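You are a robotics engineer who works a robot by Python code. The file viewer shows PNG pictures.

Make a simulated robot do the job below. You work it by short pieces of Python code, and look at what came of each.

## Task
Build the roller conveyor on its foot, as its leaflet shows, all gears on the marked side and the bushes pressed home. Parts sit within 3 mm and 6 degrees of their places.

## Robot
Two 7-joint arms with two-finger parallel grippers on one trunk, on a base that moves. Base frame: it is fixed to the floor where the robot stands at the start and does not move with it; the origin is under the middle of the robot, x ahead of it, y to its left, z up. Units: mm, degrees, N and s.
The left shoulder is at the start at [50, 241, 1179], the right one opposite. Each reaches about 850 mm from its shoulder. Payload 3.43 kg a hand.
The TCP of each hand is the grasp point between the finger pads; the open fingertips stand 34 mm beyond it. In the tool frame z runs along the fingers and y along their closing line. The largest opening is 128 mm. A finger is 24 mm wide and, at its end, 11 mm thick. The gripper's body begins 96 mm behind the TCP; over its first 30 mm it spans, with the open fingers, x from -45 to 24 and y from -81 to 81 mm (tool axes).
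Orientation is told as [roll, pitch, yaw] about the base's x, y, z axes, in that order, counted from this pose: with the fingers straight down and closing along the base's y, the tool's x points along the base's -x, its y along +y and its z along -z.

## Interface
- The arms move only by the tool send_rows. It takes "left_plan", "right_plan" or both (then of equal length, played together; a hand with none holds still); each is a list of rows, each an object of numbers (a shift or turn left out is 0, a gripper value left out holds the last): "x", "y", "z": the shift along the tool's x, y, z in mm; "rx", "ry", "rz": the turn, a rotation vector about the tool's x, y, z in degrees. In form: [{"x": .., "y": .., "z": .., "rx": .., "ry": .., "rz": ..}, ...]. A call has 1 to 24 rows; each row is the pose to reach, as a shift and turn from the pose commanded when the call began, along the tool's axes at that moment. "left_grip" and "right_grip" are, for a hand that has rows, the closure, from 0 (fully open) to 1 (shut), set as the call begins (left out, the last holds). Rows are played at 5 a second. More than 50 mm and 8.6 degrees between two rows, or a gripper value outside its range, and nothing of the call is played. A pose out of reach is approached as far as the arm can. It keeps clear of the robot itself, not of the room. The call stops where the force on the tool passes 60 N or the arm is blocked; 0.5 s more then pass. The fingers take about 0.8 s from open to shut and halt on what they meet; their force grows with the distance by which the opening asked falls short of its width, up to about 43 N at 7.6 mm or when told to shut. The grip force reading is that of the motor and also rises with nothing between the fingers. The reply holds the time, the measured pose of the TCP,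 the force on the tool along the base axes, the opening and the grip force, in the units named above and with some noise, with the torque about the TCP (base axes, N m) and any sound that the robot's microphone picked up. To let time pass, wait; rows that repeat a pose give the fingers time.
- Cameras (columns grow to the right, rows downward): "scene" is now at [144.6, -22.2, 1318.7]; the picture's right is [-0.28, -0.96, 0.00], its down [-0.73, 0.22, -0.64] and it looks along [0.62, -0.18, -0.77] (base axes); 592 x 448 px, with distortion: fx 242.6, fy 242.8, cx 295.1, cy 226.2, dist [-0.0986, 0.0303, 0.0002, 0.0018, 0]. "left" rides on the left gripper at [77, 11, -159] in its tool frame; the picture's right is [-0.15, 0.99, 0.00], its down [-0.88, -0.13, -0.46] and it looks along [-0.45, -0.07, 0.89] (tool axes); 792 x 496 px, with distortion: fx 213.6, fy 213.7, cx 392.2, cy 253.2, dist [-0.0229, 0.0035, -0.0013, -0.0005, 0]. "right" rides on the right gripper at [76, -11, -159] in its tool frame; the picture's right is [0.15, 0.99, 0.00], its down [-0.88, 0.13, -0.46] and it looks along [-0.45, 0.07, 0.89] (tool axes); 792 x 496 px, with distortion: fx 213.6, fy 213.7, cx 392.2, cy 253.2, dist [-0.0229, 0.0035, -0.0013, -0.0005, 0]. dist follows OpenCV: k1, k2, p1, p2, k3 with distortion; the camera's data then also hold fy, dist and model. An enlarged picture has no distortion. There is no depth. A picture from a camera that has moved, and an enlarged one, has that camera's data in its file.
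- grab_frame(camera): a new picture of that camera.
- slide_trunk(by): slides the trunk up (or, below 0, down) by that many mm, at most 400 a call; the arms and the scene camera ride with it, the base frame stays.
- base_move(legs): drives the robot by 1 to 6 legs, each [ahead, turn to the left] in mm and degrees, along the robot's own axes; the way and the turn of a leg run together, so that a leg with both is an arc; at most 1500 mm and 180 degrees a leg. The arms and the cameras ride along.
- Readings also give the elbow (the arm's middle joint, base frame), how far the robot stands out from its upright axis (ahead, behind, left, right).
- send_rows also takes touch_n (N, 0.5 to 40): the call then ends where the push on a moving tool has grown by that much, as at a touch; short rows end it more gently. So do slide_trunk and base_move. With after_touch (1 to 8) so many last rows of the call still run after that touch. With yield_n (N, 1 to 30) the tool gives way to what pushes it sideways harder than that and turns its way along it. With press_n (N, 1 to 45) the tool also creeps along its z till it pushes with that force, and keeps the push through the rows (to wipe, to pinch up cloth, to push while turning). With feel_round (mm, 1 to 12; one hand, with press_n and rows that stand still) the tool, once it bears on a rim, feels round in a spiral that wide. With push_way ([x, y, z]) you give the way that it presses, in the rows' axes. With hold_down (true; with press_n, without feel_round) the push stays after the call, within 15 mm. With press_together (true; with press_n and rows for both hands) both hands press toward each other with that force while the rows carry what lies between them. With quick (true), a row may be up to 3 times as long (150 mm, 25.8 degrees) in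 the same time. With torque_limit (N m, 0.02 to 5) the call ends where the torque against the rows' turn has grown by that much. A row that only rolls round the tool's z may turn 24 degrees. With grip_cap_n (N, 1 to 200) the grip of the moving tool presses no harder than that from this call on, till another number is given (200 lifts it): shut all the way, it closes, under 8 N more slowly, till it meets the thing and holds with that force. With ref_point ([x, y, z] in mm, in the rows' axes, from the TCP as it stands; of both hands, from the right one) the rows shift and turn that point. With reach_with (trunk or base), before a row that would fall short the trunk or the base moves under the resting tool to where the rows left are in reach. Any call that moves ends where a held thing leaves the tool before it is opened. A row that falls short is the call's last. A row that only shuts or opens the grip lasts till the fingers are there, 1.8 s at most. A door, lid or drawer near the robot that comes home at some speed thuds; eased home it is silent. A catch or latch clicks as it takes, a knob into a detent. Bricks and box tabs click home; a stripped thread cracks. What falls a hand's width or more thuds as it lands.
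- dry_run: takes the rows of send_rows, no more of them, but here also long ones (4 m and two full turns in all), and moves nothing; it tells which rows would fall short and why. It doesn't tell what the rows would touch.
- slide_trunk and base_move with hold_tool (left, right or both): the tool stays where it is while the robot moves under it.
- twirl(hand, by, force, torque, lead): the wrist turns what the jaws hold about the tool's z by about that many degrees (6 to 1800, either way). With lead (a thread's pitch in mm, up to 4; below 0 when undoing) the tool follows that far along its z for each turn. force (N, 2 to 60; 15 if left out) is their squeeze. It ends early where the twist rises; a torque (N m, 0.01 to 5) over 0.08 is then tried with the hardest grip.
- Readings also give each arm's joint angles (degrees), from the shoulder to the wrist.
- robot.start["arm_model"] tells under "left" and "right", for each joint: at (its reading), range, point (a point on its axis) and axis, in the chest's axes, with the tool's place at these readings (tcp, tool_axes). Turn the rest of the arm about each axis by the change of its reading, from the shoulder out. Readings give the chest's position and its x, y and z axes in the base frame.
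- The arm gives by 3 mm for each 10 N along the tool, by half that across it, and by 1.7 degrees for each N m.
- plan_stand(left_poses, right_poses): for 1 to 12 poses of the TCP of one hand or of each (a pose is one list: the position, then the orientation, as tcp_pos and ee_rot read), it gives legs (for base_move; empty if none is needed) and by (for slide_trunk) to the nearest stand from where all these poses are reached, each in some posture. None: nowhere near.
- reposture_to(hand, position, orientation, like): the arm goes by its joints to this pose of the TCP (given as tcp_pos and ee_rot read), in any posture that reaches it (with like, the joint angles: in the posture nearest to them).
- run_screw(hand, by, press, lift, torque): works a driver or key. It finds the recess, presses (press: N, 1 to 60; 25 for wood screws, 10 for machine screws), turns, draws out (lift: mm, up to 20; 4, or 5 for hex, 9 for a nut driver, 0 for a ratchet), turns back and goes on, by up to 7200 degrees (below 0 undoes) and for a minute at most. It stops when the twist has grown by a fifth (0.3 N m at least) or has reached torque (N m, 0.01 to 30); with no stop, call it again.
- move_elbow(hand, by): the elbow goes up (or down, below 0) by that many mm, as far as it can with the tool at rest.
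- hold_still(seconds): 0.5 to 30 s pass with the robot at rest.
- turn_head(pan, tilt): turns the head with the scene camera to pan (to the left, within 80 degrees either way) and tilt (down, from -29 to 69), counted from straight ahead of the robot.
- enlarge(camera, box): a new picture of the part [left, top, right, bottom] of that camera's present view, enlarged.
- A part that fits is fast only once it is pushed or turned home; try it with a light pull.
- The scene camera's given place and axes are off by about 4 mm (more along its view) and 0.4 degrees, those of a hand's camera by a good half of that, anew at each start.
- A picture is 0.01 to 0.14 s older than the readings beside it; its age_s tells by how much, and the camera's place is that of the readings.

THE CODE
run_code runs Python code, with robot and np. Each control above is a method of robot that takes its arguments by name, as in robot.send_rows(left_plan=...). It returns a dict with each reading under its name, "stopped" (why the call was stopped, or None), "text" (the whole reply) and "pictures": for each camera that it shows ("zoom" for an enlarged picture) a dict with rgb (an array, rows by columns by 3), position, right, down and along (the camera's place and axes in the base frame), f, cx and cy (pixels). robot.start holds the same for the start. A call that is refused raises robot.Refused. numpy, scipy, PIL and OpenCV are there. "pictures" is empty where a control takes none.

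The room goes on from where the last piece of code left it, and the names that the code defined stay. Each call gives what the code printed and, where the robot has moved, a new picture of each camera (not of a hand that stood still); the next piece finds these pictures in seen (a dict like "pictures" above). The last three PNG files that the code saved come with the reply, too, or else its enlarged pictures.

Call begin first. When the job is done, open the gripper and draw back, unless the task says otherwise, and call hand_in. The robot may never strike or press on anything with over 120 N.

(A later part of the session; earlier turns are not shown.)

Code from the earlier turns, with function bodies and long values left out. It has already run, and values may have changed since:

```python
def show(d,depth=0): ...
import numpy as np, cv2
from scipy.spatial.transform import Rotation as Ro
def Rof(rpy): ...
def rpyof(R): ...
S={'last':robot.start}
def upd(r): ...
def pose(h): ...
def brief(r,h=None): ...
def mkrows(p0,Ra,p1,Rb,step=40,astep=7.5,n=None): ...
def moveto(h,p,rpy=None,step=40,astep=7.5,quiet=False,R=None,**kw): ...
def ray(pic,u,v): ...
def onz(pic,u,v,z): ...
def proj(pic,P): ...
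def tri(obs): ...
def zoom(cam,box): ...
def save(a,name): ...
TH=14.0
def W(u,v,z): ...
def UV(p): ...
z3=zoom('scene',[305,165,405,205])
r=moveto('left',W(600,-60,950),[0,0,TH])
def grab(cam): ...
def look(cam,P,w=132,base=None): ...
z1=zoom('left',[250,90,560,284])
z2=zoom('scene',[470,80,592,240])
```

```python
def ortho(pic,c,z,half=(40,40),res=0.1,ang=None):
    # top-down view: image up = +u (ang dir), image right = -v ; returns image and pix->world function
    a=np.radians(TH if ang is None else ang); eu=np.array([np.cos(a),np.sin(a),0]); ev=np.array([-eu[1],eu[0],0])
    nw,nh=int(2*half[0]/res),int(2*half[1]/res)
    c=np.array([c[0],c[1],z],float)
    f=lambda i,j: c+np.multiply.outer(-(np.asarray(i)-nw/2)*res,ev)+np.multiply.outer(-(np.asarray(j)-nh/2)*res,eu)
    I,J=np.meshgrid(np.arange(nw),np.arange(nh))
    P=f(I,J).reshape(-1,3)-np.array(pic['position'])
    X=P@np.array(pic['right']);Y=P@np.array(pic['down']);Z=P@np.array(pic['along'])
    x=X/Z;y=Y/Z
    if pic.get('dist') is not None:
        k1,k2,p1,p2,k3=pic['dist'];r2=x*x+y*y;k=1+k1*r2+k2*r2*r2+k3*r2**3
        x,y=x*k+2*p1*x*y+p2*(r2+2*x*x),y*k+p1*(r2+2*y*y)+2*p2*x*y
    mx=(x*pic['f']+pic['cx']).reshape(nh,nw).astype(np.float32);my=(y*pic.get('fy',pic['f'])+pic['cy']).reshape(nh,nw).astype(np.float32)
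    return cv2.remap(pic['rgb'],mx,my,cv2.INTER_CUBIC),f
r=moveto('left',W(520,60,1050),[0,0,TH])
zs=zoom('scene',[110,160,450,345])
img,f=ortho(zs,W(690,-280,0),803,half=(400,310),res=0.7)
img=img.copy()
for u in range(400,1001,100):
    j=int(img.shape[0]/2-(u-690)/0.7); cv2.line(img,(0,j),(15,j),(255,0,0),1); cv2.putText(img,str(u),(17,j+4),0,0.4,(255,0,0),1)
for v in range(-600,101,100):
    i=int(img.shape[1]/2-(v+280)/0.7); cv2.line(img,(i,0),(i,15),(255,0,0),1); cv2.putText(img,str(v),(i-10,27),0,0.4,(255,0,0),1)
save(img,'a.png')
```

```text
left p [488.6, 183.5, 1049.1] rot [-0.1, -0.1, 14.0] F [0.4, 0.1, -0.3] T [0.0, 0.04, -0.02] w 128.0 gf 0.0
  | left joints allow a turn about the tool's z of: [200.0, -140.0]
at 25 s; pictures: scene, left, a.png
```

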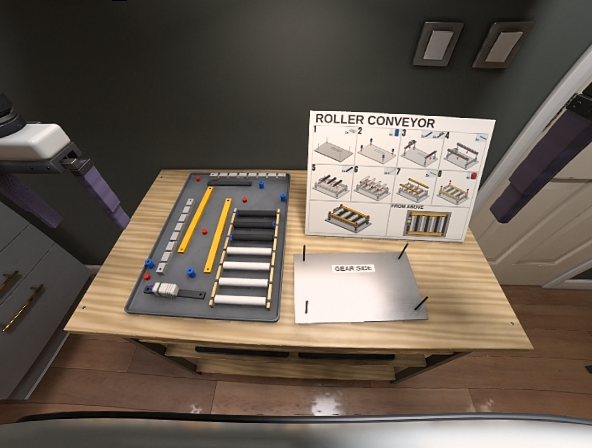

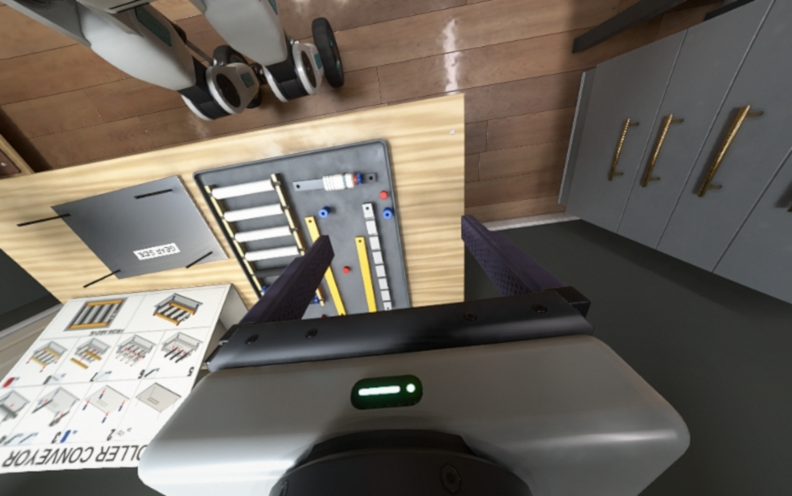

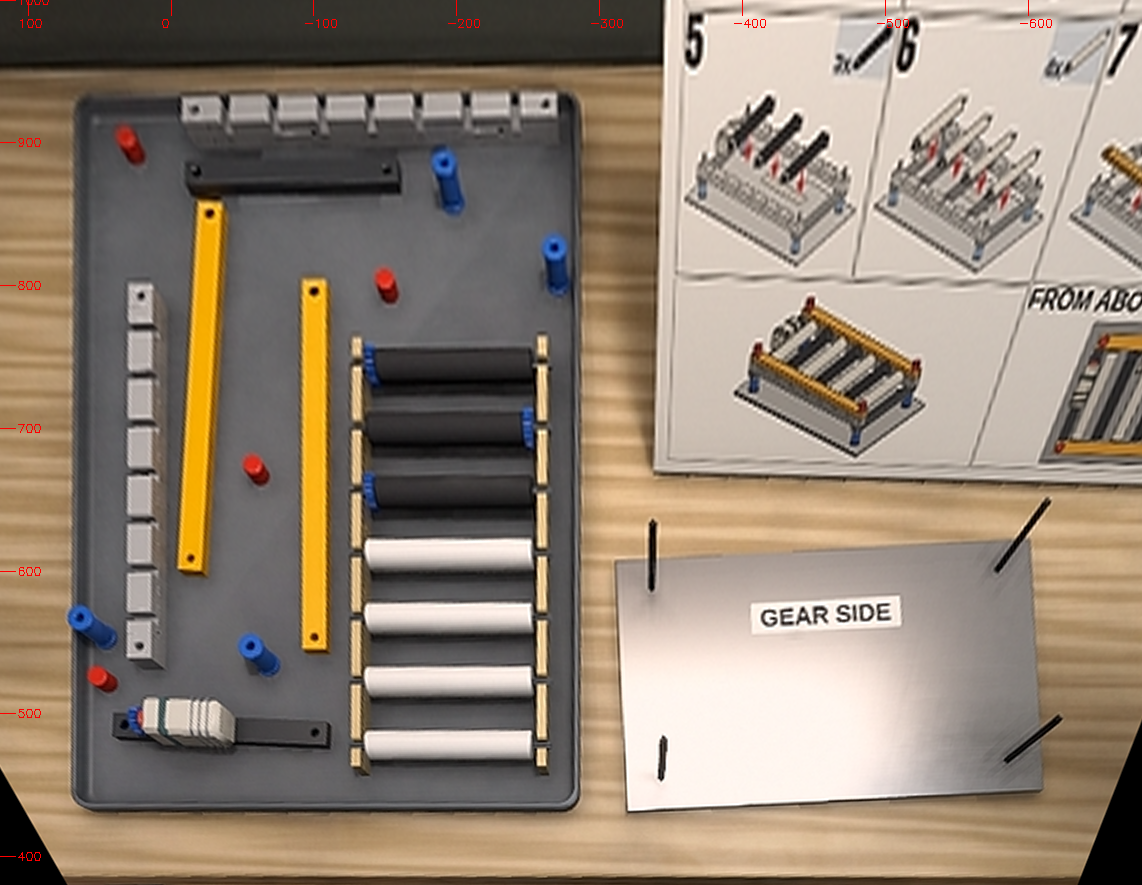

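```python
le=seen['left'];sc=seen['scene']
z1=zoom('left',[450,180,590,268]);save(z1['rgb'],'a.png')
print('leaflet TL',UV(tri([(sc,310,110),(le,140,466)])[0]))
print('leaflet BL',UV(tri([(sc,305,234),(le,232,285)])[0]))
print('leaflet BR',UV(tri([(sc,465,242),(le,60,302)])[0]))
for uv in [(470,224),(520,219),(560,213)]: print(UV(onz(le,*uv,0)))
z2=zoom('scene',[400,5,560,126]);save(z2['rgb'],'b.png')
```

```text
leaflet TL [ 786.51 -340.14 1088.42]
leaflet BL [ 672.55 -339.25  804.67]
leaflet BR [ 649.43 -766.92  819.93]
[932.77 466.63   0.  ]
[945.2  761.34   0.  ]
[942.47 993.19   0.  ]
at 25 s; pictures: a.png, b.png
```

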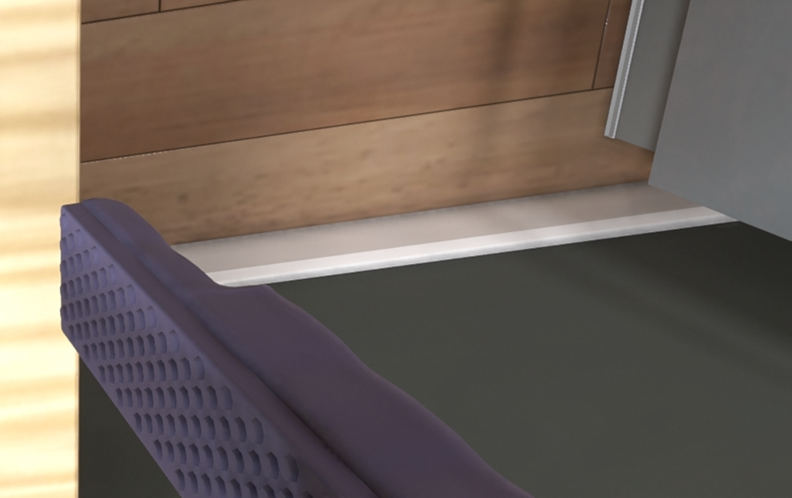

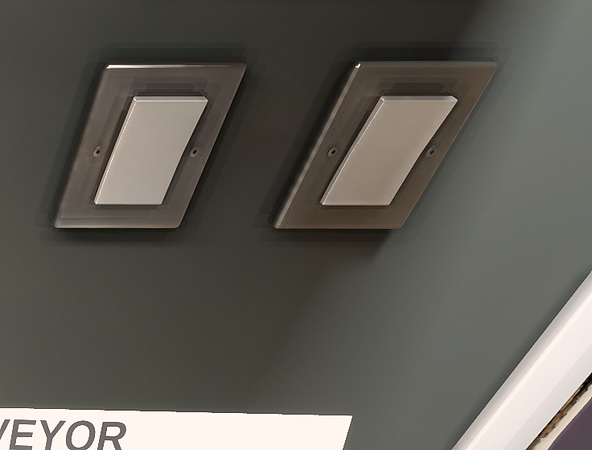

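```python
r=moveto('left',W(480,-80,1120),[0,0,TH])
r=upd(robot.base_move(legs=[[0,-72],[42,0],[0,50]]))
print(r['text'])
print(UV(r['chest position']))
r=upd(robot.turn_head(pan=15,tilt=52))
```

```text
left p [486.8, 38.3, 1120.9] rot [0.1, 0.0, 14.1] F [0.2, -0.3, 0.1] T [-0.01, 0.0, -0.02] w 128.0 gf 0.0
  | left joints allow a turn about the tool's z of: [230.0, -120.0]
t: 33.2
left_tcp_pos: [619.6, -143.3, 1120.3]
left_ee_rot: [0.0, -0.1, -9.7]
left_force: [-0.2, -0.1, -0.3]
left_torque: [-0.01, -0.02, 0.02]
left_gripper_width: 128.0
left_finger_force: 0.1
left_joint angles: [115.7, 54.4, -86.0, 112.7, 114.2, -106.6, 60.4]
left_elbow: [505.0, 118.5, 1265.2]
right_tcp_pos: [502.8, -672.5, 1158.2]
right_ee_rot: [0.0, -0.1, -7.8]
right_force: [0.7, 0.5, 0.2]
right_torque: [-0.02, 0.0, -0.03]
right_gripper_width: 127.9
right_finger_force: 0.0
right_joint angles: [152.2, 63.2, -119.3, 115.4, -54.9, 104.1, -130.4]
right_elbow: [275.6, -852.2, 1309.5]
trunk travel left (down, up): [-348.0, 53.0]
robot x, y, heading: [219.2, -330.7, -7.8]
stands out: [421.0, 280.0, 544.0, 580.0]
chest position: [215.9, -328.4, 1178.0]
chest axes: [[0.991, -0.1342, -0.0001], [0.1342, 0.991, 0.0002], [0.0, -0.0003, 1.0]]
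head pan, tilt: [0.0, 50.0]
[ 130.04 -370.88 1178.  ]
at 34 s; pictures: scene, right, left
```

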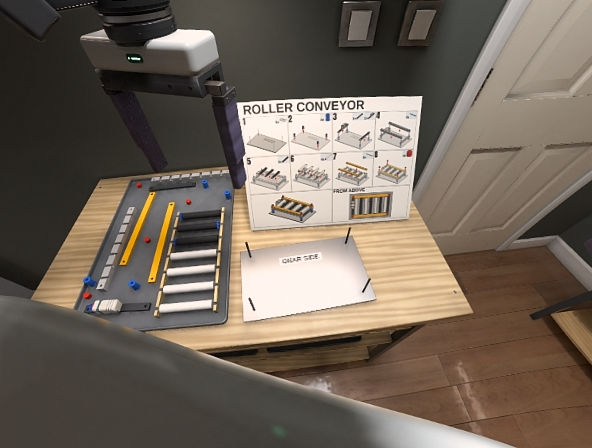

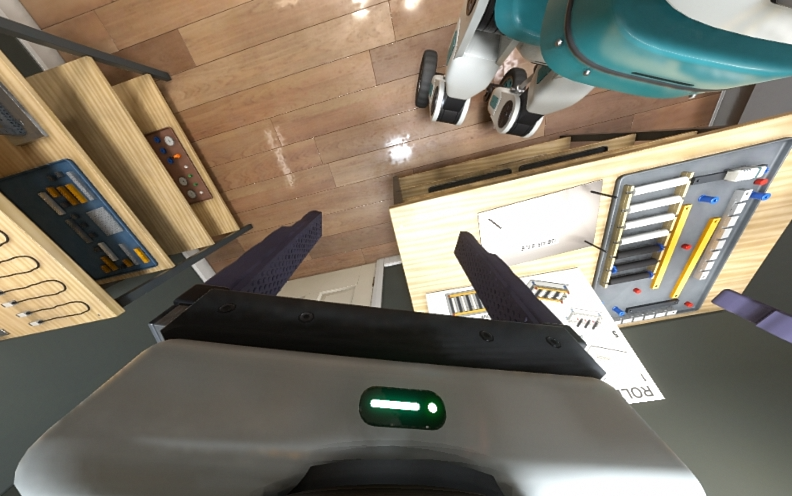

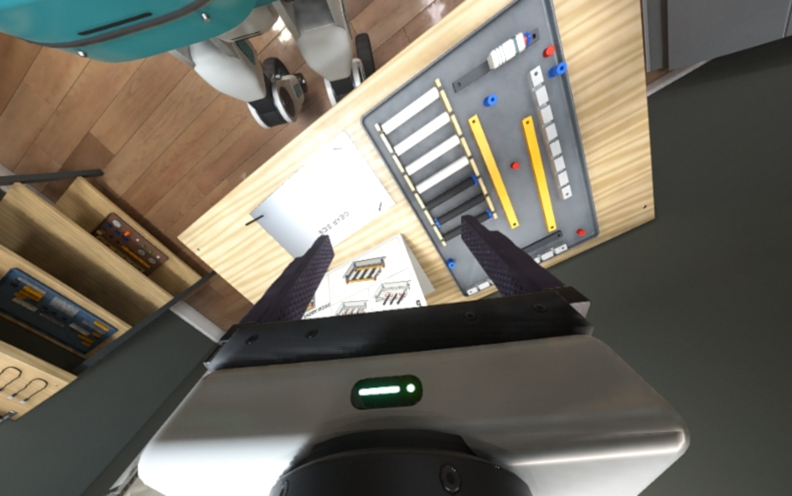

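```python
LAB=W(570,-458,800)
posts0=[W(457,-344,867),W(588,-336,867),W(467,-585,867),W(600,-577,867)]
cal=[]
def settle(t=0.5): return upd(robot.hold_still(seconds=t))
def calview(p,rpy):
    r=moveto('left',p,rpy,quiet=True)
    r=settle()
    g=grab('left')
    d=dict(r=r,full=g,lab=look('left',LAB,140,g))
    d['posts']=[look('left',P,132,g) for P in posts0]
    cal.append(d); print(r['left_tcp_pos'],r['left_ee_rot'],r['left_joint angles'])
moveto('left',W(540,-400,1020),[0,0,TH])
calview(W(550,-458,1000),[0,0,TH])
calview(W(560,-458,930),[0,0,TH])
save(cal[-1]['lab']['rgb'],'a.png');save(cal[-1]['posts'][0]['rgb'],'b.png');save(cal[-1]['posts'][1]['rgb'],'c.png')
```

```text
left p [617.7, -258.4, 1020.3] rot [0.1, -0.2, 14.2] F [-0.9, -0.4, 0.0] T [0.0, -0.06, 0.03] w 128.0 gf 0.1
  | left joints allow a turn about the tool's z of: [270.0, -100.0]
[645.0, -311.5, 1001.4] [-0.1, 0.0, 14.1] [103.6, 26.3, -95.3, 102.5, 102.1, -88.1, 97.2]
[656.7, -308.9, 931.1] [0.0, 0.0, 13.6] [96.9, 26.2, -100.4, 101.6, 94.8, -81.6, 95.7]
at 38 s; pictures: scene, left, a.png, b.png, c.png
```

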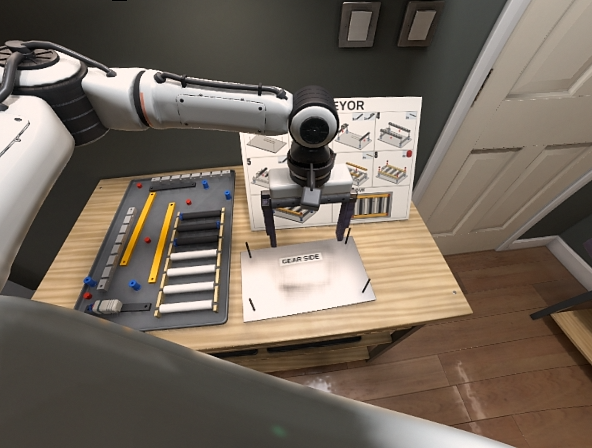

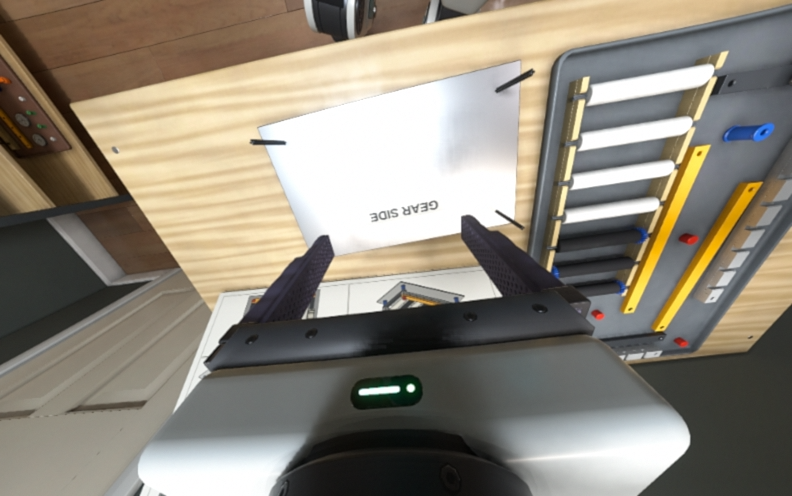

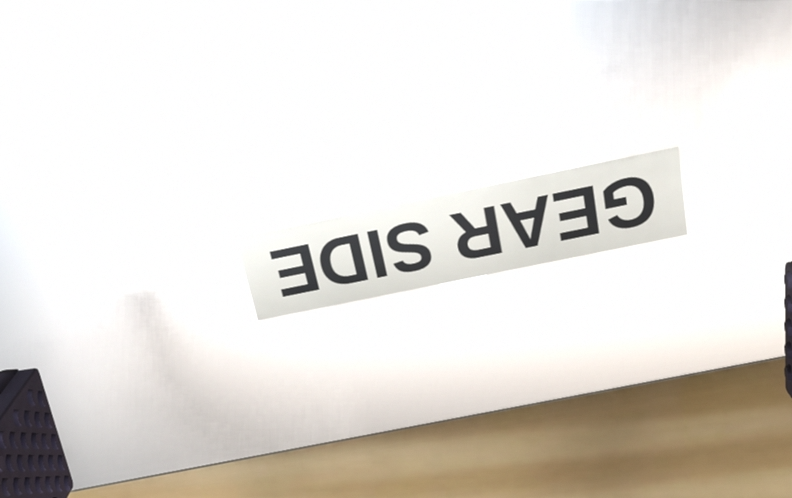

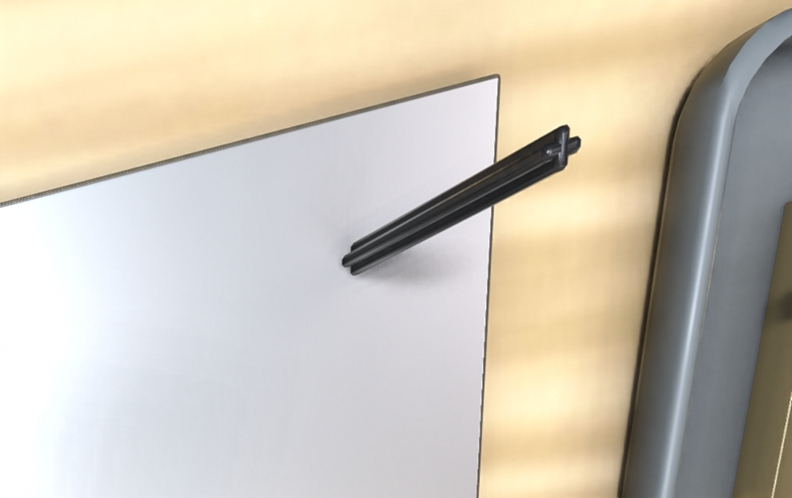

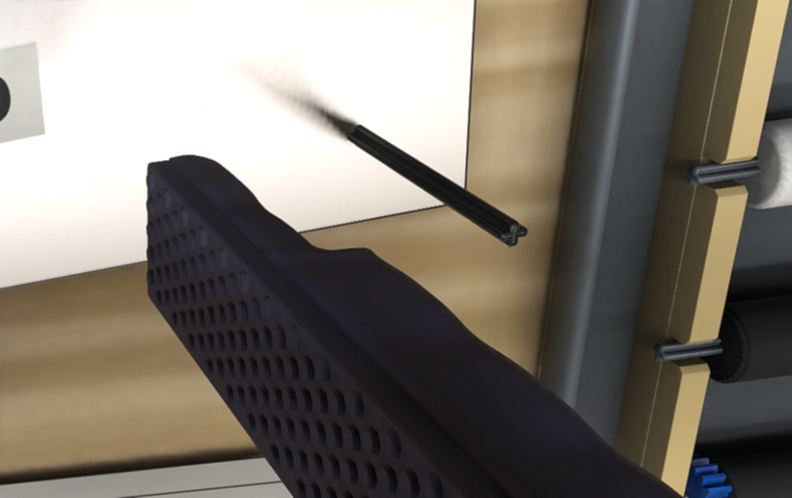

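```python
calview(W(555,-470,935),[0,0,TH+45])
calview(W(560,-460,935),[0,0,TH+90])
calview(W(550,-440,1010),[0,0,TH+90])
calview(W(540,-450,1000),[0,0,TH])
calview(W(555,-450,935),[0,0,TH-45])
calview(W(560,-460,935),[0,0,TH-90])
calview(W(550,-480,1000),[0,0,TH-90])
calview(W(540,-460,945),[0,-20,TH])
calview(W(550,-460,945),[-18,0,TH])
calview(W(550,-450,945),[18,0,TH])
calview(W(620,-450,930),[0,-10,TH])
tiles=[ortho(d['lab'],LAB,800,half=(60,20),res=0.25)[0] for d in cal]
tiles+= [tiles[0]*0]*(len(tiles)%2)
save(np.vstack([np.hstack(tiles[i:i+2]) for i in range(0,len(tiles),2)]),'a.png')
```

```text
[651.1, -320.6, 933.6] [0.1, -0.1, 59.2] [97.7, 23.8, -100.9, 100.8, 95.5, -81.2, 142.8]
[653.7, -311.0, 935.8] [0.5, 0.1, 103.8] [127.0, 9.6, -138.0, 101.3, 128.8, -50.8, 172.4]
[641.0, -295.3, 1006.6] [-0.3, 0.2, 104.0] [136.9, 15.0, -134.9, 105.4, 133.3, -58.3, 170.6]
[632.4, -306.2, 1001.5] [0.0, -0.1, 14.2] [125.1, 21.5, -120.1, 106.0, 118.9, -68.4, 91.9]
[647.5, -301.3, 937.3] [-0.1, 0.3, -31.2] [113.3, 22.6, -119.0, 104.2, 108.0, -67.0, 48.7]
[654.2, -311.4, 933.1] [0.2, 0.1, -76.0] [109.6, 21.9, -115.2, 101.5, 105.2, -70.1, 4.5]
[648.7, -333.9, 998.9] [0.2, 0.1, -76.0] [114.9, 19.5, -109.7, 98.7, 112.0, -76.8, 4.2]
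[635.9, -316.2, 947.5] [-0.4, -19.8, 14.4] [124.1, 11.4, -125.0, 117.0, 91.5, -61.9, 121.0]
[646.2, -311.0, 944.7] [-17.8, 0.3, 13.8] [115.8, 33.9, -121.9, 114.9, 102.3, -48.8, 94.4]
[641.8, -304.4, 944.6] [17.8, -0.1, 14.2] [114.8, 7.0, -122.9, 90.9, 117.8, -80.6, 91.7]
[708.1, -287.0, 930.2] [0.3, -10.1, 13.9] [116.6, 19.2, -126.7, 99.9, 101.7, -61.6, 93.6]
at 62 s; pictures: scene, left, a.png
```

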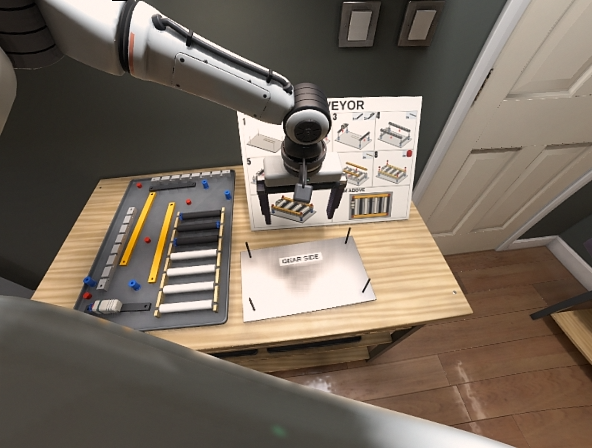

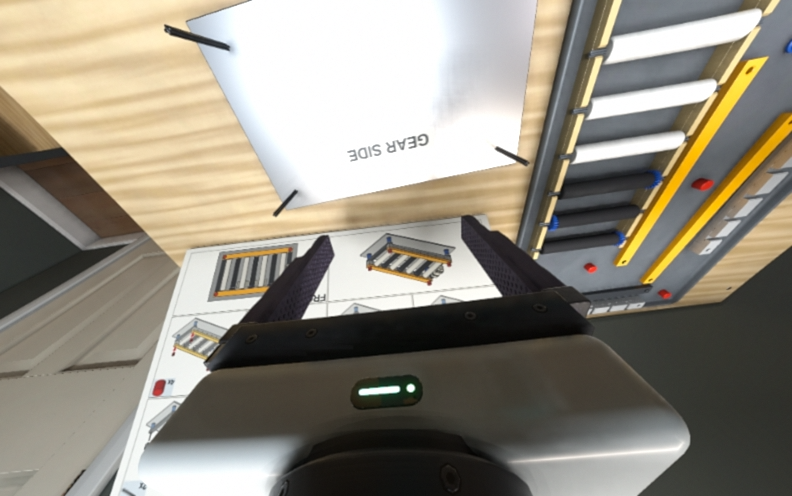

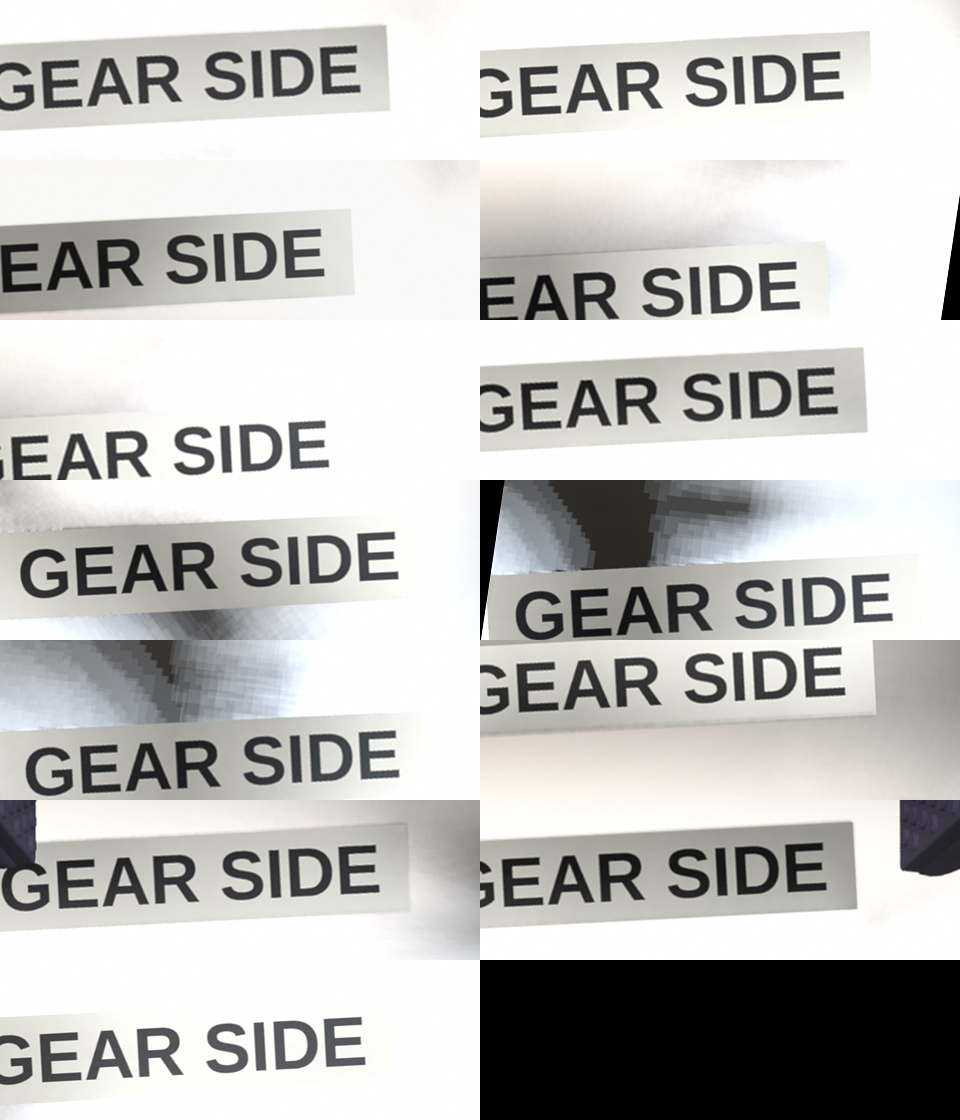

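```python
def letters(pic,z=800,c=LAB):
    img,f=ortho(pic,c+W(0,12,0),z,half=(75,35),res=0.1,ang=17)
    g=cv2.cvtColor(img,cv2.COLOR_RGB2GRAY).astype(float)
    bg=cv2.morphologyEx(g,cv2.MORPH_CLOSE,np.ones((41,41)))
    rel=g/np.maximum(bg,1)
    m=(rel<0.62).astype(np.uint8)
    n,lab,st,cen=cv2.connectedComponentsWithStats(m)
    L=[(cen[i],st[i]) for i in range(1,n) if 105<st[i,3]<150 and st[i,2]<140 and st[i,4]>1500]
    L.sort(key=lambda a:a[0][0])
    return np.array([f(*c_) for c_,s in L])
for d in cal:
    L=letters(d['lab']); d['L']=L
    L2=letters(d['full'])
    print(len(L),UV(L[-1]) if len(L) else None,UV(L[0]) if len(L) else None,'full',len(L2),UV(L2[-1]) if len(L2) else None)
d=cal[1]
for k in ('full','lab'): print({kk:np.round(vv,4).tolist() if kk!='model' else vv for kk,vv in d[k].items() if kk!='rgb'})
for d in cal:
    p=np.array(d['r']['left_tcp_pos']);R=Rof(d['r']['left_ee_rot'])
    print(R.T@(d['lab']['position']-p),np.round(R.T@d['lab']['along'],4).tolist())
```

```text
8 [ 572.57 -481.98  800.  ] [ 568.24 -400.43  800.  ] full 0 None
8 [ 571.   -482.73  800.  ] [ 566.6  -399.86  800.  ] full 1 [ 566.51 -399.78  800.  ]
8 [ 566.68 -472.86  800.  ] [ 562.26 -390.03  800.  ] full 3 [ 564.93 -428.47  800.  ]
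7 [ 558.5  -471.78  800.  ] [ 554.71 -401.31  800.  ] full 2 [ 557.71 -427.2   800.  ]
9 [ 543.77 -521.49  800.  ] [ 554.36 -392.81  800.  ] full 0 None
8 [ 572.14 -481.37  800.  ] [ 567.82 -400.29  800.  ] full 0 None
8 [ 570.94 -491.4   800.  ] [ 566.5 -408.8  800. ] full 3 [ 568.36 -445.97  800.  ]
8 [ 560.52 -494.97  800.  ] [ 555.99 -412.62  800.  ] full 3 [ 558.96 -449.1   800.  ]
8 [ 561.37 -491.67  800.  ] [ 557.01 -410.09  800.  ] full 1 [ 557.17 -406.56  800.  ]
8 [ 581.98 -482.94  800.  ] [ 577.45 -398.91  800.  ] full 2 [ 579.37 -439.94  800.  ]
8 [ 572.62 -486.66  800.  ] [ 567.91 -404.23  800.  ] full 0 None
8 [ 573.21 -478.37  800.  ] [ 568.73 -395.34  800.  ] full 1 [ 571.1  -435.91  800.  ]
8 [ 569.54 -483.05  800.  ] [ 564.9  -399.82  800.  ] full 2 [ 565.46 -412.36  800.  ]
{'position': [578.2, -313.8, 1090.6], 'right': [-0.0897, 0.996, 0.0001], 'down': [0.8877, 0.08, 0.4535], 'along': [0.4517, 0.0408, -0.8913], 'f': 213.6, 'cx': 392.2, 'cy': 253.2, 'fy': 213.7, 'dist': [-0.0229, 0.0035, -0.0013, -0.0005, 0.0], 'model': 'radial', 'age_s': 0.02}
{'position': [578.2, -313.8, 1090.6], 'right': [-0.0897, 0.996, 0.0001], 'down': [0.8877, 0.08, 0.4535], 'along': [0.4517, 0.0408, -0.8913], 'f': 1202.5, 'cx': 396.9, 'cy': 473.3, 'age_s': 0.02}
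[  74.44   12.03 -160.02] [-0.4499, -0.0655, 0.8907]
[  77.45   13.7  -159.5 ] [-0.4486, -0.0666, 0.8913]
[  75.49   12.16 -158.61] [-0.4494, -0.0644, 0.891]
[  75.84    9.85 -157.99] [-0.4511, -0.0653, 0.8901]
[  74.54    9.98 -160.  ] [-0.4512, -0.0661, 0.8899]
[  75.57   13.73 -158.23] [-0.4512, -0.0671, 0.8899]
[  77.44   13.88 -158.02] [-0.4503, -0.0677, 0.8903]
[  77.73   11.52 -158.73] [-0.4489, -0.0689, 0.8909]
[  78.85   11.19 -161.32] [-0.4481, -0.0697, 0.8913]
[  75.08   13.14 -158.39] [-0.4509, -0.0671, 0.89]
[  76.65   13.15 -159.45] [-0.4515, -0.0664, 0.8898]
[  76.6    11.66 -159.29] [-0.4508, -0.0657, 0.8902]
[  75.52   12.81 -158.23] [-0.4521, -0.0638, 0.8897]
at 62 s; pictures: none, as the robot has not moved
```

```python
for i in range(8):
    r=robot.grab_frame(camera='left'); p=r['pictures']['left']
    L=letters(look('left',LAB,140,p))
    print(r.get('t'),r.get('left_tcp_pos'),r.get('left_ee_rot'),p['position'],np.round(p['along'],4).tolist(),UV(L[-1]))
    r=settle(); print('    ',r['t'],r['left_tcp_pos'],r['left_ee_rot'],r['chest position'],r['robot x, y, heading'])
from scipy.optimize import least_squares
obs=[]
for k,d in enumerate(cal):
    L=d['L']
    if len(L)==9: L=L[:8]
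    idx=range(8) if len(L)==8 else range(1,8)
    for i,P in zip(idx,L): obs.append((k,i,proj(d['lab'],P)[0]))
def corr(pic,x):
    Rc=np.c_[pic['right'],pic['down'],pic['along']]
    U,_,Vt=np.linalg.svd(Rc);Rc=U@Vt
    q=dict(pic); q['position']=np.array(pic['position'])+Rc@x[:3]
    Rn=Rc@Ro.from_rotvec(np.radians(x[3:6])).as_matrix()
    q['right'],q['down'],q['along']=Rn[:,0],Rn[:,1],Rn[:,2]
    return q
def res(x):
    P=np.c_[x[7:].reshape(8,2),np.full(8,x[6])]
    pcs=[corr(d['lab'],x) for d in cal]
    return np.concatenate([(onz(pcs[k],*uv,x[6])-P[i])[:2] for k,i,uv in obs])
x0=np.r_[np.zeros(6),800,cal[0]['L'][:,:2].ravel()]
s=least_squares(res,x0); print(s.x[:7],np.std(s.fun))
e=s.fun.reshape(-1,2)
for k in range(len(cal)): print(k,e[[o[0]==k for o in obs]].mean(0))
```

```text
None None None [ 606.1 -299.9 1072.8] [0.5978, 0.087, -0.7969] [ 569.52 -483.06  800.  ]
     63.0 [708.1, -287.0, 930.3] [0.3, -10.1, 13.9] [215.9, -328.2, 1178.0] [219.2, -330.7, -7.8]
None None None [ 606.2 -299.9 1072.9] [0.5977, 0.087, -0.797] [ 569.63 -483.05  800.  ]
     63.5 [708.1, -287.0, 930.2] [0.3, -10.1, 13.9] [216.0, -328.2, 1178.0] [219.2, -330.7, -7.8]
None None None [ 606.2 -299.9 1072.8] [0.5976, 0.0871, -0.7971] [ 569.62 -483.06  800.  ]
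     64.0 [708.1, -287.0, 930.2] [0.3, -10.1, 13.9] [215.9, -328.2, 1178.0] [219.2, -330.7, -7.8]
None None None [ 606.2 -299.9 1072.8] [0.5976, 0.0871, -0.7971] [ 569.67 -483.03  800.  ]
     64.5 [708.1, -287.0, 930.2] [0.3, -10.1, 13.9] [215.9, -328.2, 1178.0] [219.2, -330.7, -7.8]
None None None [ 606.2 -299.9 1072.8] [0.5976, 0.0871, -0.7971] [ 569.63 -483.04  800.  ]
     65.0 [708.1, -287.0, 930.2] [0.3, -10.1, 13.9] [215.9, -328.2, 1178.0] [219.2, -330.7, -7.8]
None None None [ 606.2 -299.9 1072.8] [0.5976, 0.0871, -0.7971] [ 569.67 -483.04  800.  ]
     65.5 [708.1, -287.0, 930.2] [0.3, -10.1, 13.9] [215.9, -328.2, 1178.0] [219.2, -330.7, -7.8]
None None None [ 606.2 -299.9 1072.8] [0.5976, 0.0871, -0.7971] [ 569.64 -483.04  800.  ]
     66.0 [708.1, -287.0, 930.2] [0.3, -10.1, 13.9] [215.9, -328.2, 1178.0] [219.2, -330.7, -7.8]
None None None [ 606.2 -299.9 1072.8] [0.5976, 0.0871, -0.7971] [ 569.68 -483.04  800.  ]
     66.5 [708.1, -287.0, 930.2] [0.3, -10.1, 13.9] [215.9, -328.2, 1178.0] [219.2, -330.7, -7.8]
[ -3.14  -0.72  -2.05   0.42  -0.02   0.3  827.81] 0.6067718301997442
0 [ 1.22 -0.01]
1 [-0.53 -0.57]
2 [-0.96 -0.29]
3 [ 0.34 -0.41]
4 [-0.25 -0.48]
5 [-0.4   0.63]
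6 [1.02 0.72]
7 [-0.89 -0.07]
8 [-0.88  0.35]
9 [ 0.9  -0.15]
10 [0.32 0.54]
11 [ 0.02 -0.71]
12 [0.14 0.41]
at 67 s; pictures: scene, 170_zoom.png, 173_zoom.png, 176_zoom.png
```

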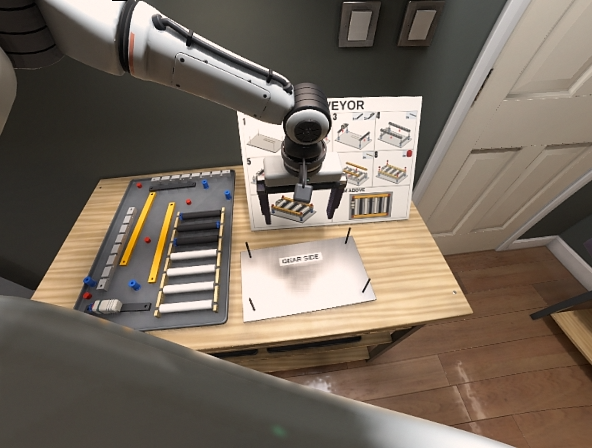

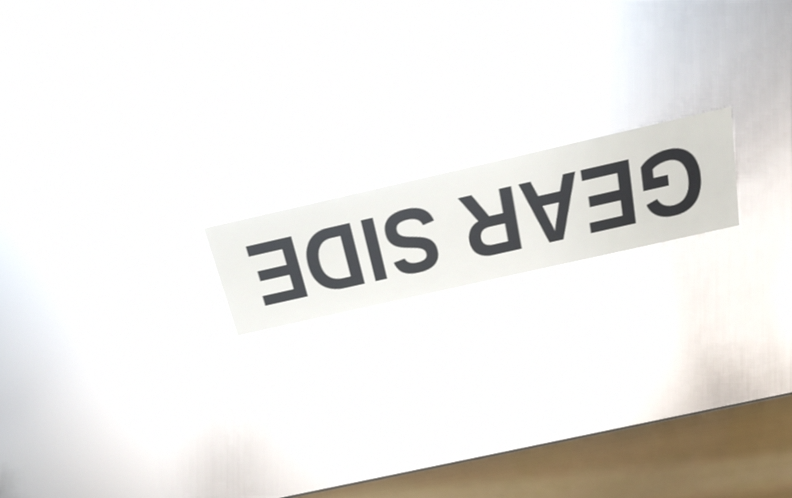

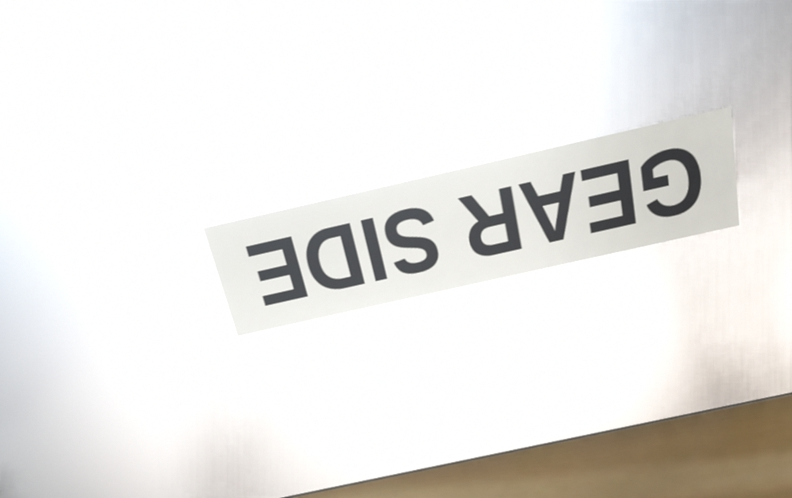

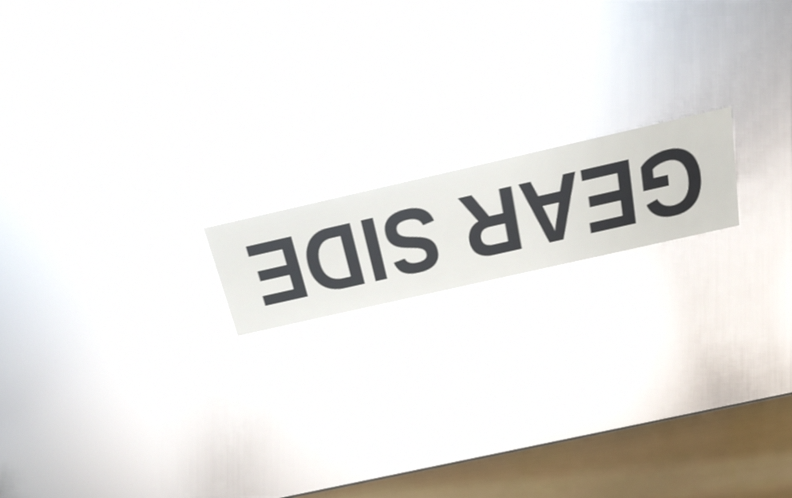

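```python
def camtool(d):
    p=np.array(d['r']['left_tcp_pos']);R=Rof(d['r']['left_ee_rot']);c=d['lab']
    return R.T@(c['position']-p),R.T@np.c_[c['right'],c['down'],c['along']]
tc=np.mean([camtool(d)[0] for d in cal],0);Rc0=Ro.from_matrix([camtool(d)[1] for d in cal]).mean().as_matrix()
print(tc,Rc0)
def viatcp(pic,r):
    p=np.array(r['left_tcp_pos']);R=Rof(r['left_ee_rot']);q=dict(pic);q['position']=p+R@tc;M=R@Rc0
    q['right'],q['down'],q['along']=M[:,0],M[:,1],M[:,2];return q
def res2(x):
    P=np.c_[x[7:].reshape(8,2),np.full(8,x[6])]
    pcs=[corr(viatcp(d['lab'],d['r']),x) for d in cal]
    return np.concatenate([(onz(pcs[k],*uv,x[6])-P[i])[:2] for k,i,uv in obs])
s2=least_squares(res2,x0); print(s2.x[:7],np.std(s2.fun))
e=s2.fun.reshape(-1,2)
for k in range(len(cal)): print(k,e[[o[0]==k for o in obs]].mean(0))
# where do the fingertips sit in the picture in different views
tiles=[cv2.resize(d['full']['rgb'][200:260,440:500],None,fx=3,fy=3,interpolation=cv2.INTER_CUBIC) for d in cal[:12]]
save(np.vstack([np.hstack(tiles[i:i+4]) for i in range(0,12,4)]),'a.png')
```

```text
[  76.25   12.21 -159.06] [[-0.15 -0.88 -0.45]
 [ 0.99 -0.13 -0.07]
 [-0.   -0.46  0.89]]
[ -2.99  -4.27  -0.17  -0.17  -0.23  -0.1  828.36] 0.465698634170305
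0 [-0.01 -0.15]
1 [ 1.06 -0.78]
2 [0.02 0.06]
3 [-0.22  0.58]
4 [-0.16 -0.26]
5 [-0.36 -0.3 ]
6 [0.5  0.37]
7 [-0.22  0.87]
8 [ 0.13 -0.64]
9 [-0.42 -0.59]
10 [0.15 0.03]
11 [-0.09  0.87]
12 [-0.41  0.01]
at 67 s; pictures: a.png
```

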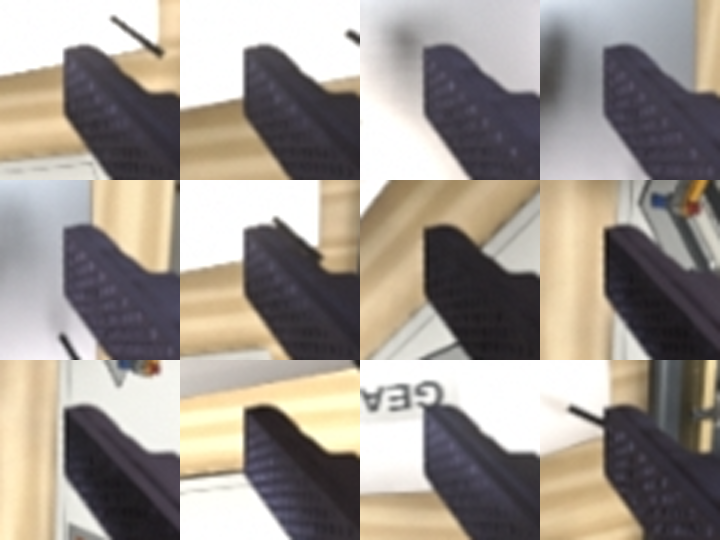

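```python
XC=s.x[:6].copy()
def cpic(p): return corr(p,XC)
d=cal[1]
print(UV(onz(cpic(d['posts'][0]),350,260,828)),UV(onz(cpic(d['posts'][1]),352,132,828)))
for z in (885,890,895): print(z,UV(onz(cpic(d['posts'][0]),563,147,z)),UV(onz(cpic(d['posts'][1]),513,234,z)))
p0=onz(cpic(d['posts'][0]),350,260,828);p1=onz(cpic(d['posts'][1]),352,132,828)
e1=(p1-p0)/np.linalg.norm(p1-p0);e2=np.array([e1[1],-e1[0],0]); print(np.linalg.norm(p1-p0),np.degrees(np.arctan2(e1[1],e1[0])))
PT=[p0,p1,p0+e2*230,p1+e2*230]
rows=[]
for i in range(4):
    rows.append(np.hstack([ortho(cpic(d['posts'][i]),PT[i],890,half=(7,7),res=0.125,ang=17)[0] for d in cal]))
save(np.vstack(rows),'a.png')
```

```text
[ 448.75 -334.45  828.  ] [ 574.97 -329.11  828.  ]
885 [ 448.24 -331.49  885.  ] [ 578.1  -325.82  885.  ]
890 [ 449.08 -334.29  890.  ] [ 575.8  -328.76  890.  ]
895 [ 449.92 -337.08  895.  ] [ 573.51 -331.69  895.  ]
126.32728795647836 16.419782301496276
at 67 s; pictures: a.png
```

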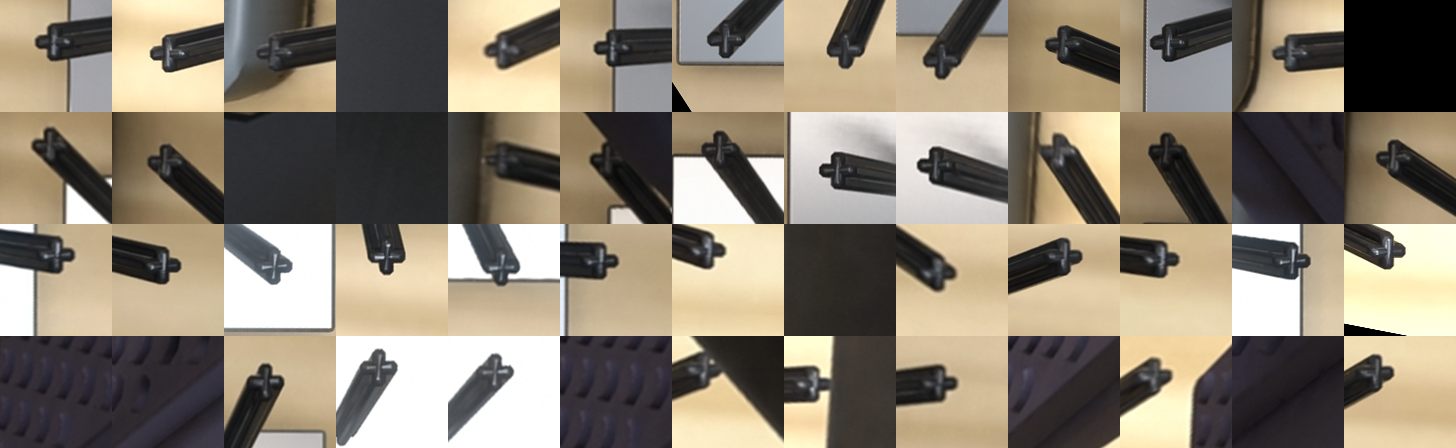

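```python
marks=[[(53,42),(170,51),(275,49),(503,48),(612,47),(725,39),(846,50),(941,59),(1064,45),(1169,42),(1291,51)],
[(50,146),(166,162),(501,159),(607,161),(720,149),(838,170),(936,166),(1058,151),(1166,149),(1394,157)],
[(57,255),(163,265),(274,266),(387,257),(503,267),(601,261),(708,250),(938,273),(1065,257),(1162,259),(1293,261),(1388,251)],
[(266,382),(379,367),(495,371),(710,369),(815,384),(940,383),(1157,376),(1376,373)]]
pobs=[]
for i,m in enumerate(marks):
    for (x,y) in m:
        k=x//112; pc=cpic(cal[k]['posts'][i]); f=ortho(pc,PT[i],890,half=(7,7),res=0.125,ang=17)[1]
        uv=proj(pc,f(x-112*k,y-112*i))[0]; q=cal[k]['posts'][i]
        pobs.append((k,8+i,(uv-[q['cx'],q['cy']])/q['f']))
for k,i,uv in obs:
    if i in (0,1,4,7): q=cal[k]['lab']; pobs.append((k,i,(uv-[q['cx'],q['cy']])/q['f']))
def campose(k,al):
    a=cal[k]['lab'];b=viatcp(a,cal[k]['r'])
    pa,pb=a['position'],b['position'];Ra=Ro.from_matrix(np.c_[a['right'],a['down'],a['along']]);Rb=Ro.from_matrix(np.c_[b['right'],b['down'],b['along']])
    return pa+al[0]*(pb-pa),(Ra*Ro.from_rotvec(al[1]*(Ra.inv()*Rb).as_rotvec())).as_matrix()
def res3(x,al=None,fs=True,free=False):
    P=x[9:45].reshape(12,3); a=x[6:8] if al is None else al; out=[]
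    C=[]
    for k in range(13):
        p,R=campose(k,a); p=p+R@x[:3]; R=R@Ro.from_rotvec(np.radians(x[3:6])).as_matrix()
        if free: p=p+x[45+6*k:48+6*k]; R=Ro.from_rotvec(np.radians(x[48+6*k:51+6*k])).as_matrix()@R
        C.append((p,R))
    for k,i,xy in pobs:
        p,R=C[k]; c=R.T@(P[i]-p); out.append((c[:2]/c[2]*(1+(x[8] if fs else 0))-xy)*c[2])
    out=np.concatenate(out)
    if free: out=np.r_[out,(x[45:].reshape(13,6)*np.array([.15,.15,.15,1,1,1])).ravel()]
    return out
P0=np.vstack([np.c_[s.x[7:].reshape(8,2),np.full(8,828)],np.c_[np.array(PT)[:,:2],np.full(4,890)]])
x0=np.r_[XC,0.5,0.5,0,P0.ravel()]
for al in ((0,0),(1,1),None):
  for fs in (False,True):
    t=least_squares(res3,x0,args=(al,fs)); print(al,fs,t.x[:8],t.x[8]*100,'rms',np.std(t.fun).round(3),'z',t.x[9:45].reshape(12,3)[[0,7,8,9,10,11],2])
t=least_squares(res3,np.r_[x0,np.zeros(78)],args=(None,True,True)); print(t.x[:8],t.x[8]*100,np.std(t.fun[:len(pobs)*2]));print(t.x[45:].reshape(13,6));Pf=t.x[9:45].reshape(12,3);print([UV(p) for p in Pf[[0,7,8,9,10,11]]])
for a,b in ((8,9),(10,11),(8,10),(9,11),(8,11),(9,10)): print(np.linalg.norm(Pf[a]-Pf[b]))
```

```text
(0, 0) False [   -2.78    -2.33    -2.87     0.14    -0.08     0.31 -8394.98   562.33] 135620.1839821216 rms 0.65 z [827.46 826.64 889.24 890.08 887.47 887.76]
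(0, 0) True [  -2.78   -2.3    -2.99    0.15   -0.07    0.31 6219.86 -897.95] 0.09046778878725142 rms 0.65 z [827.51 826.68 889.21 890.07 887.47 887.73]
(1, 1) False [   -3.14    -4.31    -0.73    -0.17    -0.19    -0.19 -4783.84 -3059.04] 455881.6731207495 rms 0.511 z [827.59 827.94 887.09 887.81 888.39 888.58]
(1, 1) True [  -3.17   -4.21   -1.17   -0.14   -0.19   -0.18 8377.18  365.05] 0.34216346361057987 rms 0.509 z [827.75 828.11 886.99 887.76 888.4  888.48]
None False [-2.96 -3.46 -1.47 -0.03 -0.15  0.01  0.58  0.73] 263434.2243552131 rms 0.387 z [827.4  827.3  887.85 888.61 888.03 888.19]
None True [-2.99 -3.39 -1.82 -0.01 -0.15  0.01  0.59  0.71] 0.26059103613629614 rms 0.386 z [827.55 827.46 887.78 888.58 888.04 888.13]
[-2.06 -3.2  -2.45  0.01 -0.34  0.04  0.62  0.53] -0.10355208360625077 0.04719163888006708
[[ 0.09  0.32 -0.44 -0.01  0.07 -0.02]
 [-0.22  0.33  0.45  0.06  0.08 -0.01]
 [ 0.22 -0.01 -0.   -0.05 -0.06  0.08]
 [ 0.02 -0.32 -0.18  0.01 -0.01 -0.  ]
 [-0.09  0.33 -0.22  0.04 -0.    0.02]
 [ 0.41 -0.05  0.48  0.05  0.06 -0.08]
 [-0.44 -0.46 -0.64 -0.02  0.07  0.01]
 [ 0.07  0.13  1.   -0.08 -0.08 -0.04]
 [ 0.33 -0.09  0.01  0.   -0.01  0.04]
 [ 0.03  0.27 -0.46  0.02  0.03 -0.01]
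 [-0.55 -0.15 -0.18 -0.02 -0.04  0.01]
 [-0.17 -0.16 -0.52 -0.01 -0.04 -0.01]
 [ 0.3  -0.14  0.72 -0.03 -0.06  0.02]]
[array([ 555.5 , -407.03,  826.62]), array([ 559.4 , -482.52,  826.65]), array([ 448.58, -334.8 ,  887.86]), array([ 575.47, -328.68,  888.36]), array([ 459.79, -565.31,  888.16]), array([ 586.75, -558.92,  888.67])]
127.03742980319844
127.12261442509387
230.7785222079474
230.51087781067523
263.2862077693639
263.38745706279224
at 67 s; pictures: none, as the robot has not moved
```

```python
XC=np.array([-2.5,-3.3,-2.1,0,-0.25,0.03]);AL=(0.6,0.62)
TC=tc+Rc0@XC[:3]; RC=Rc0@Ro.from_rotvec(np.radians(XC[3:])).as_matrix()
print(TC)
POST=Pf[8:12].copy(); POST[:,2]=888.2; ZF=827.0; FY=16.8
def setcam(pic,p,R):
    q=dict(pic);q['position']=np.array(p);q['right'],q['down'],q['along']=R[:,0],R[:,1],R[:,2];return q
def cpic(a,r=None):
    r=r or S['last'];b=viatcp(a,r)
    Ra=Ro.from_matrix(np.c_[a['right'],a['down'],a['along']]);Rb=Ro.from_matrix(np.c_[b['right'],b['down'],b['along']])
    p=a['position']+AL[0]*(b['position']-a['position']);R=(Ra*Ro.from_rotvec(AL[1]*(Ra.inv()*Rb).as_rotvec())).as_matrix()
    p=p+R@XC[:3];R=R@Ro.from_rotvec(np.radians(XC[3:])).as_matrix()
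    q=setcam(a,p,R); q['Rt']=R@RC.T; q['pt']=p-q['Rt']@TC; return q
def tpic(a): return setcam(a,TC,RC)   # camera in the tool frame
def G(): 
    S['g']=cpic(grab('left')); return S['g']
def Z(P,w=132): return cpic(look('left',P,w,S['g']))
def best():
    g=G(); return g['pt'],g['Rt']
def go(p,rpy=None,R=None,step=40,astep=7.5,fine=0,h='left',quiet=True,**kw):
    Rb=R if R is not None else (Rof(rpy) if rpy is not None else None)
    for it in range(1+fine):
        p0,Ra=best() if h=='left' else pose(h)
        if Rb is None: Rb=Ra
        if it and np.linalg.norm(p0-p)<0.3 and Ro.from_matrix(Ra.T@Rb).magnitude()<np.radians(0.12): break
        rows=mkrows(p0,Ra,p,Rb,step,astep)
        while len(rows)>24:
            r=upd(robot.send_rows(**{h+'_plan':rows[:20]},**kw)); 
            if r['stopped']: brief(r,h); settle(); return r
            settle(); p0,Ra=best() if h=='left' else pose(h); rows=mkrows(p0,Ra,p,Rb,step,astep)
        r=upd(robot.send_rows(**{h+'_plan':rows},**kw))
        if r['stopped'] or 'out of reach' in r['text'] or 'sound' in r['text'] or not quiet: brief(r,h)
        settle()
        if r['stopped']: break
    return r
def grip(w,h='left',n=1,**kw):
    c=float(np.clip(1-w/128,0,1))
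    r=upd(robot.send_rows(**{h+'_plan':[{'x':0}]*n,h+'_grip':c},**kw)); 
    if r['stopped'] or 'sound' in r['text']: brief(r,h)
    r=settle(); return r[h+'_gripper_width'],r[h+'_finger_force']
settle()
go(W(540,-300,1000),[0,0,TH])
ims=[];FP=[]
for w in (60,20,0):
    print(grip(w)); g=G(); z=cpic(look('left',[0,0,28],132,tpic(g))); FP.append(z); im=z['rgb'].copy(); ww=S['last']['left_gripper_width']
    for sx in (-12,12):
        for sy in (-1,1):
            for zz in (34,24):
                u,v=proj(tpic(z),[sx,sy*ww/2,zz])[0]; cv2.circle(im,(int(round(u)),int(round(v))),2,(0,255,0),-1)
    ims.append(im)
for im,n in zip(ims,'abc'): save(im,n+'.png')
```

```text
[  80.46   10.31 -159.43]
(60.5, 0.1)
(20.4, 0.0)
(0.1, 29.9)
at 73 s; pictures: scene, left, a.png, b.png, c.png
```

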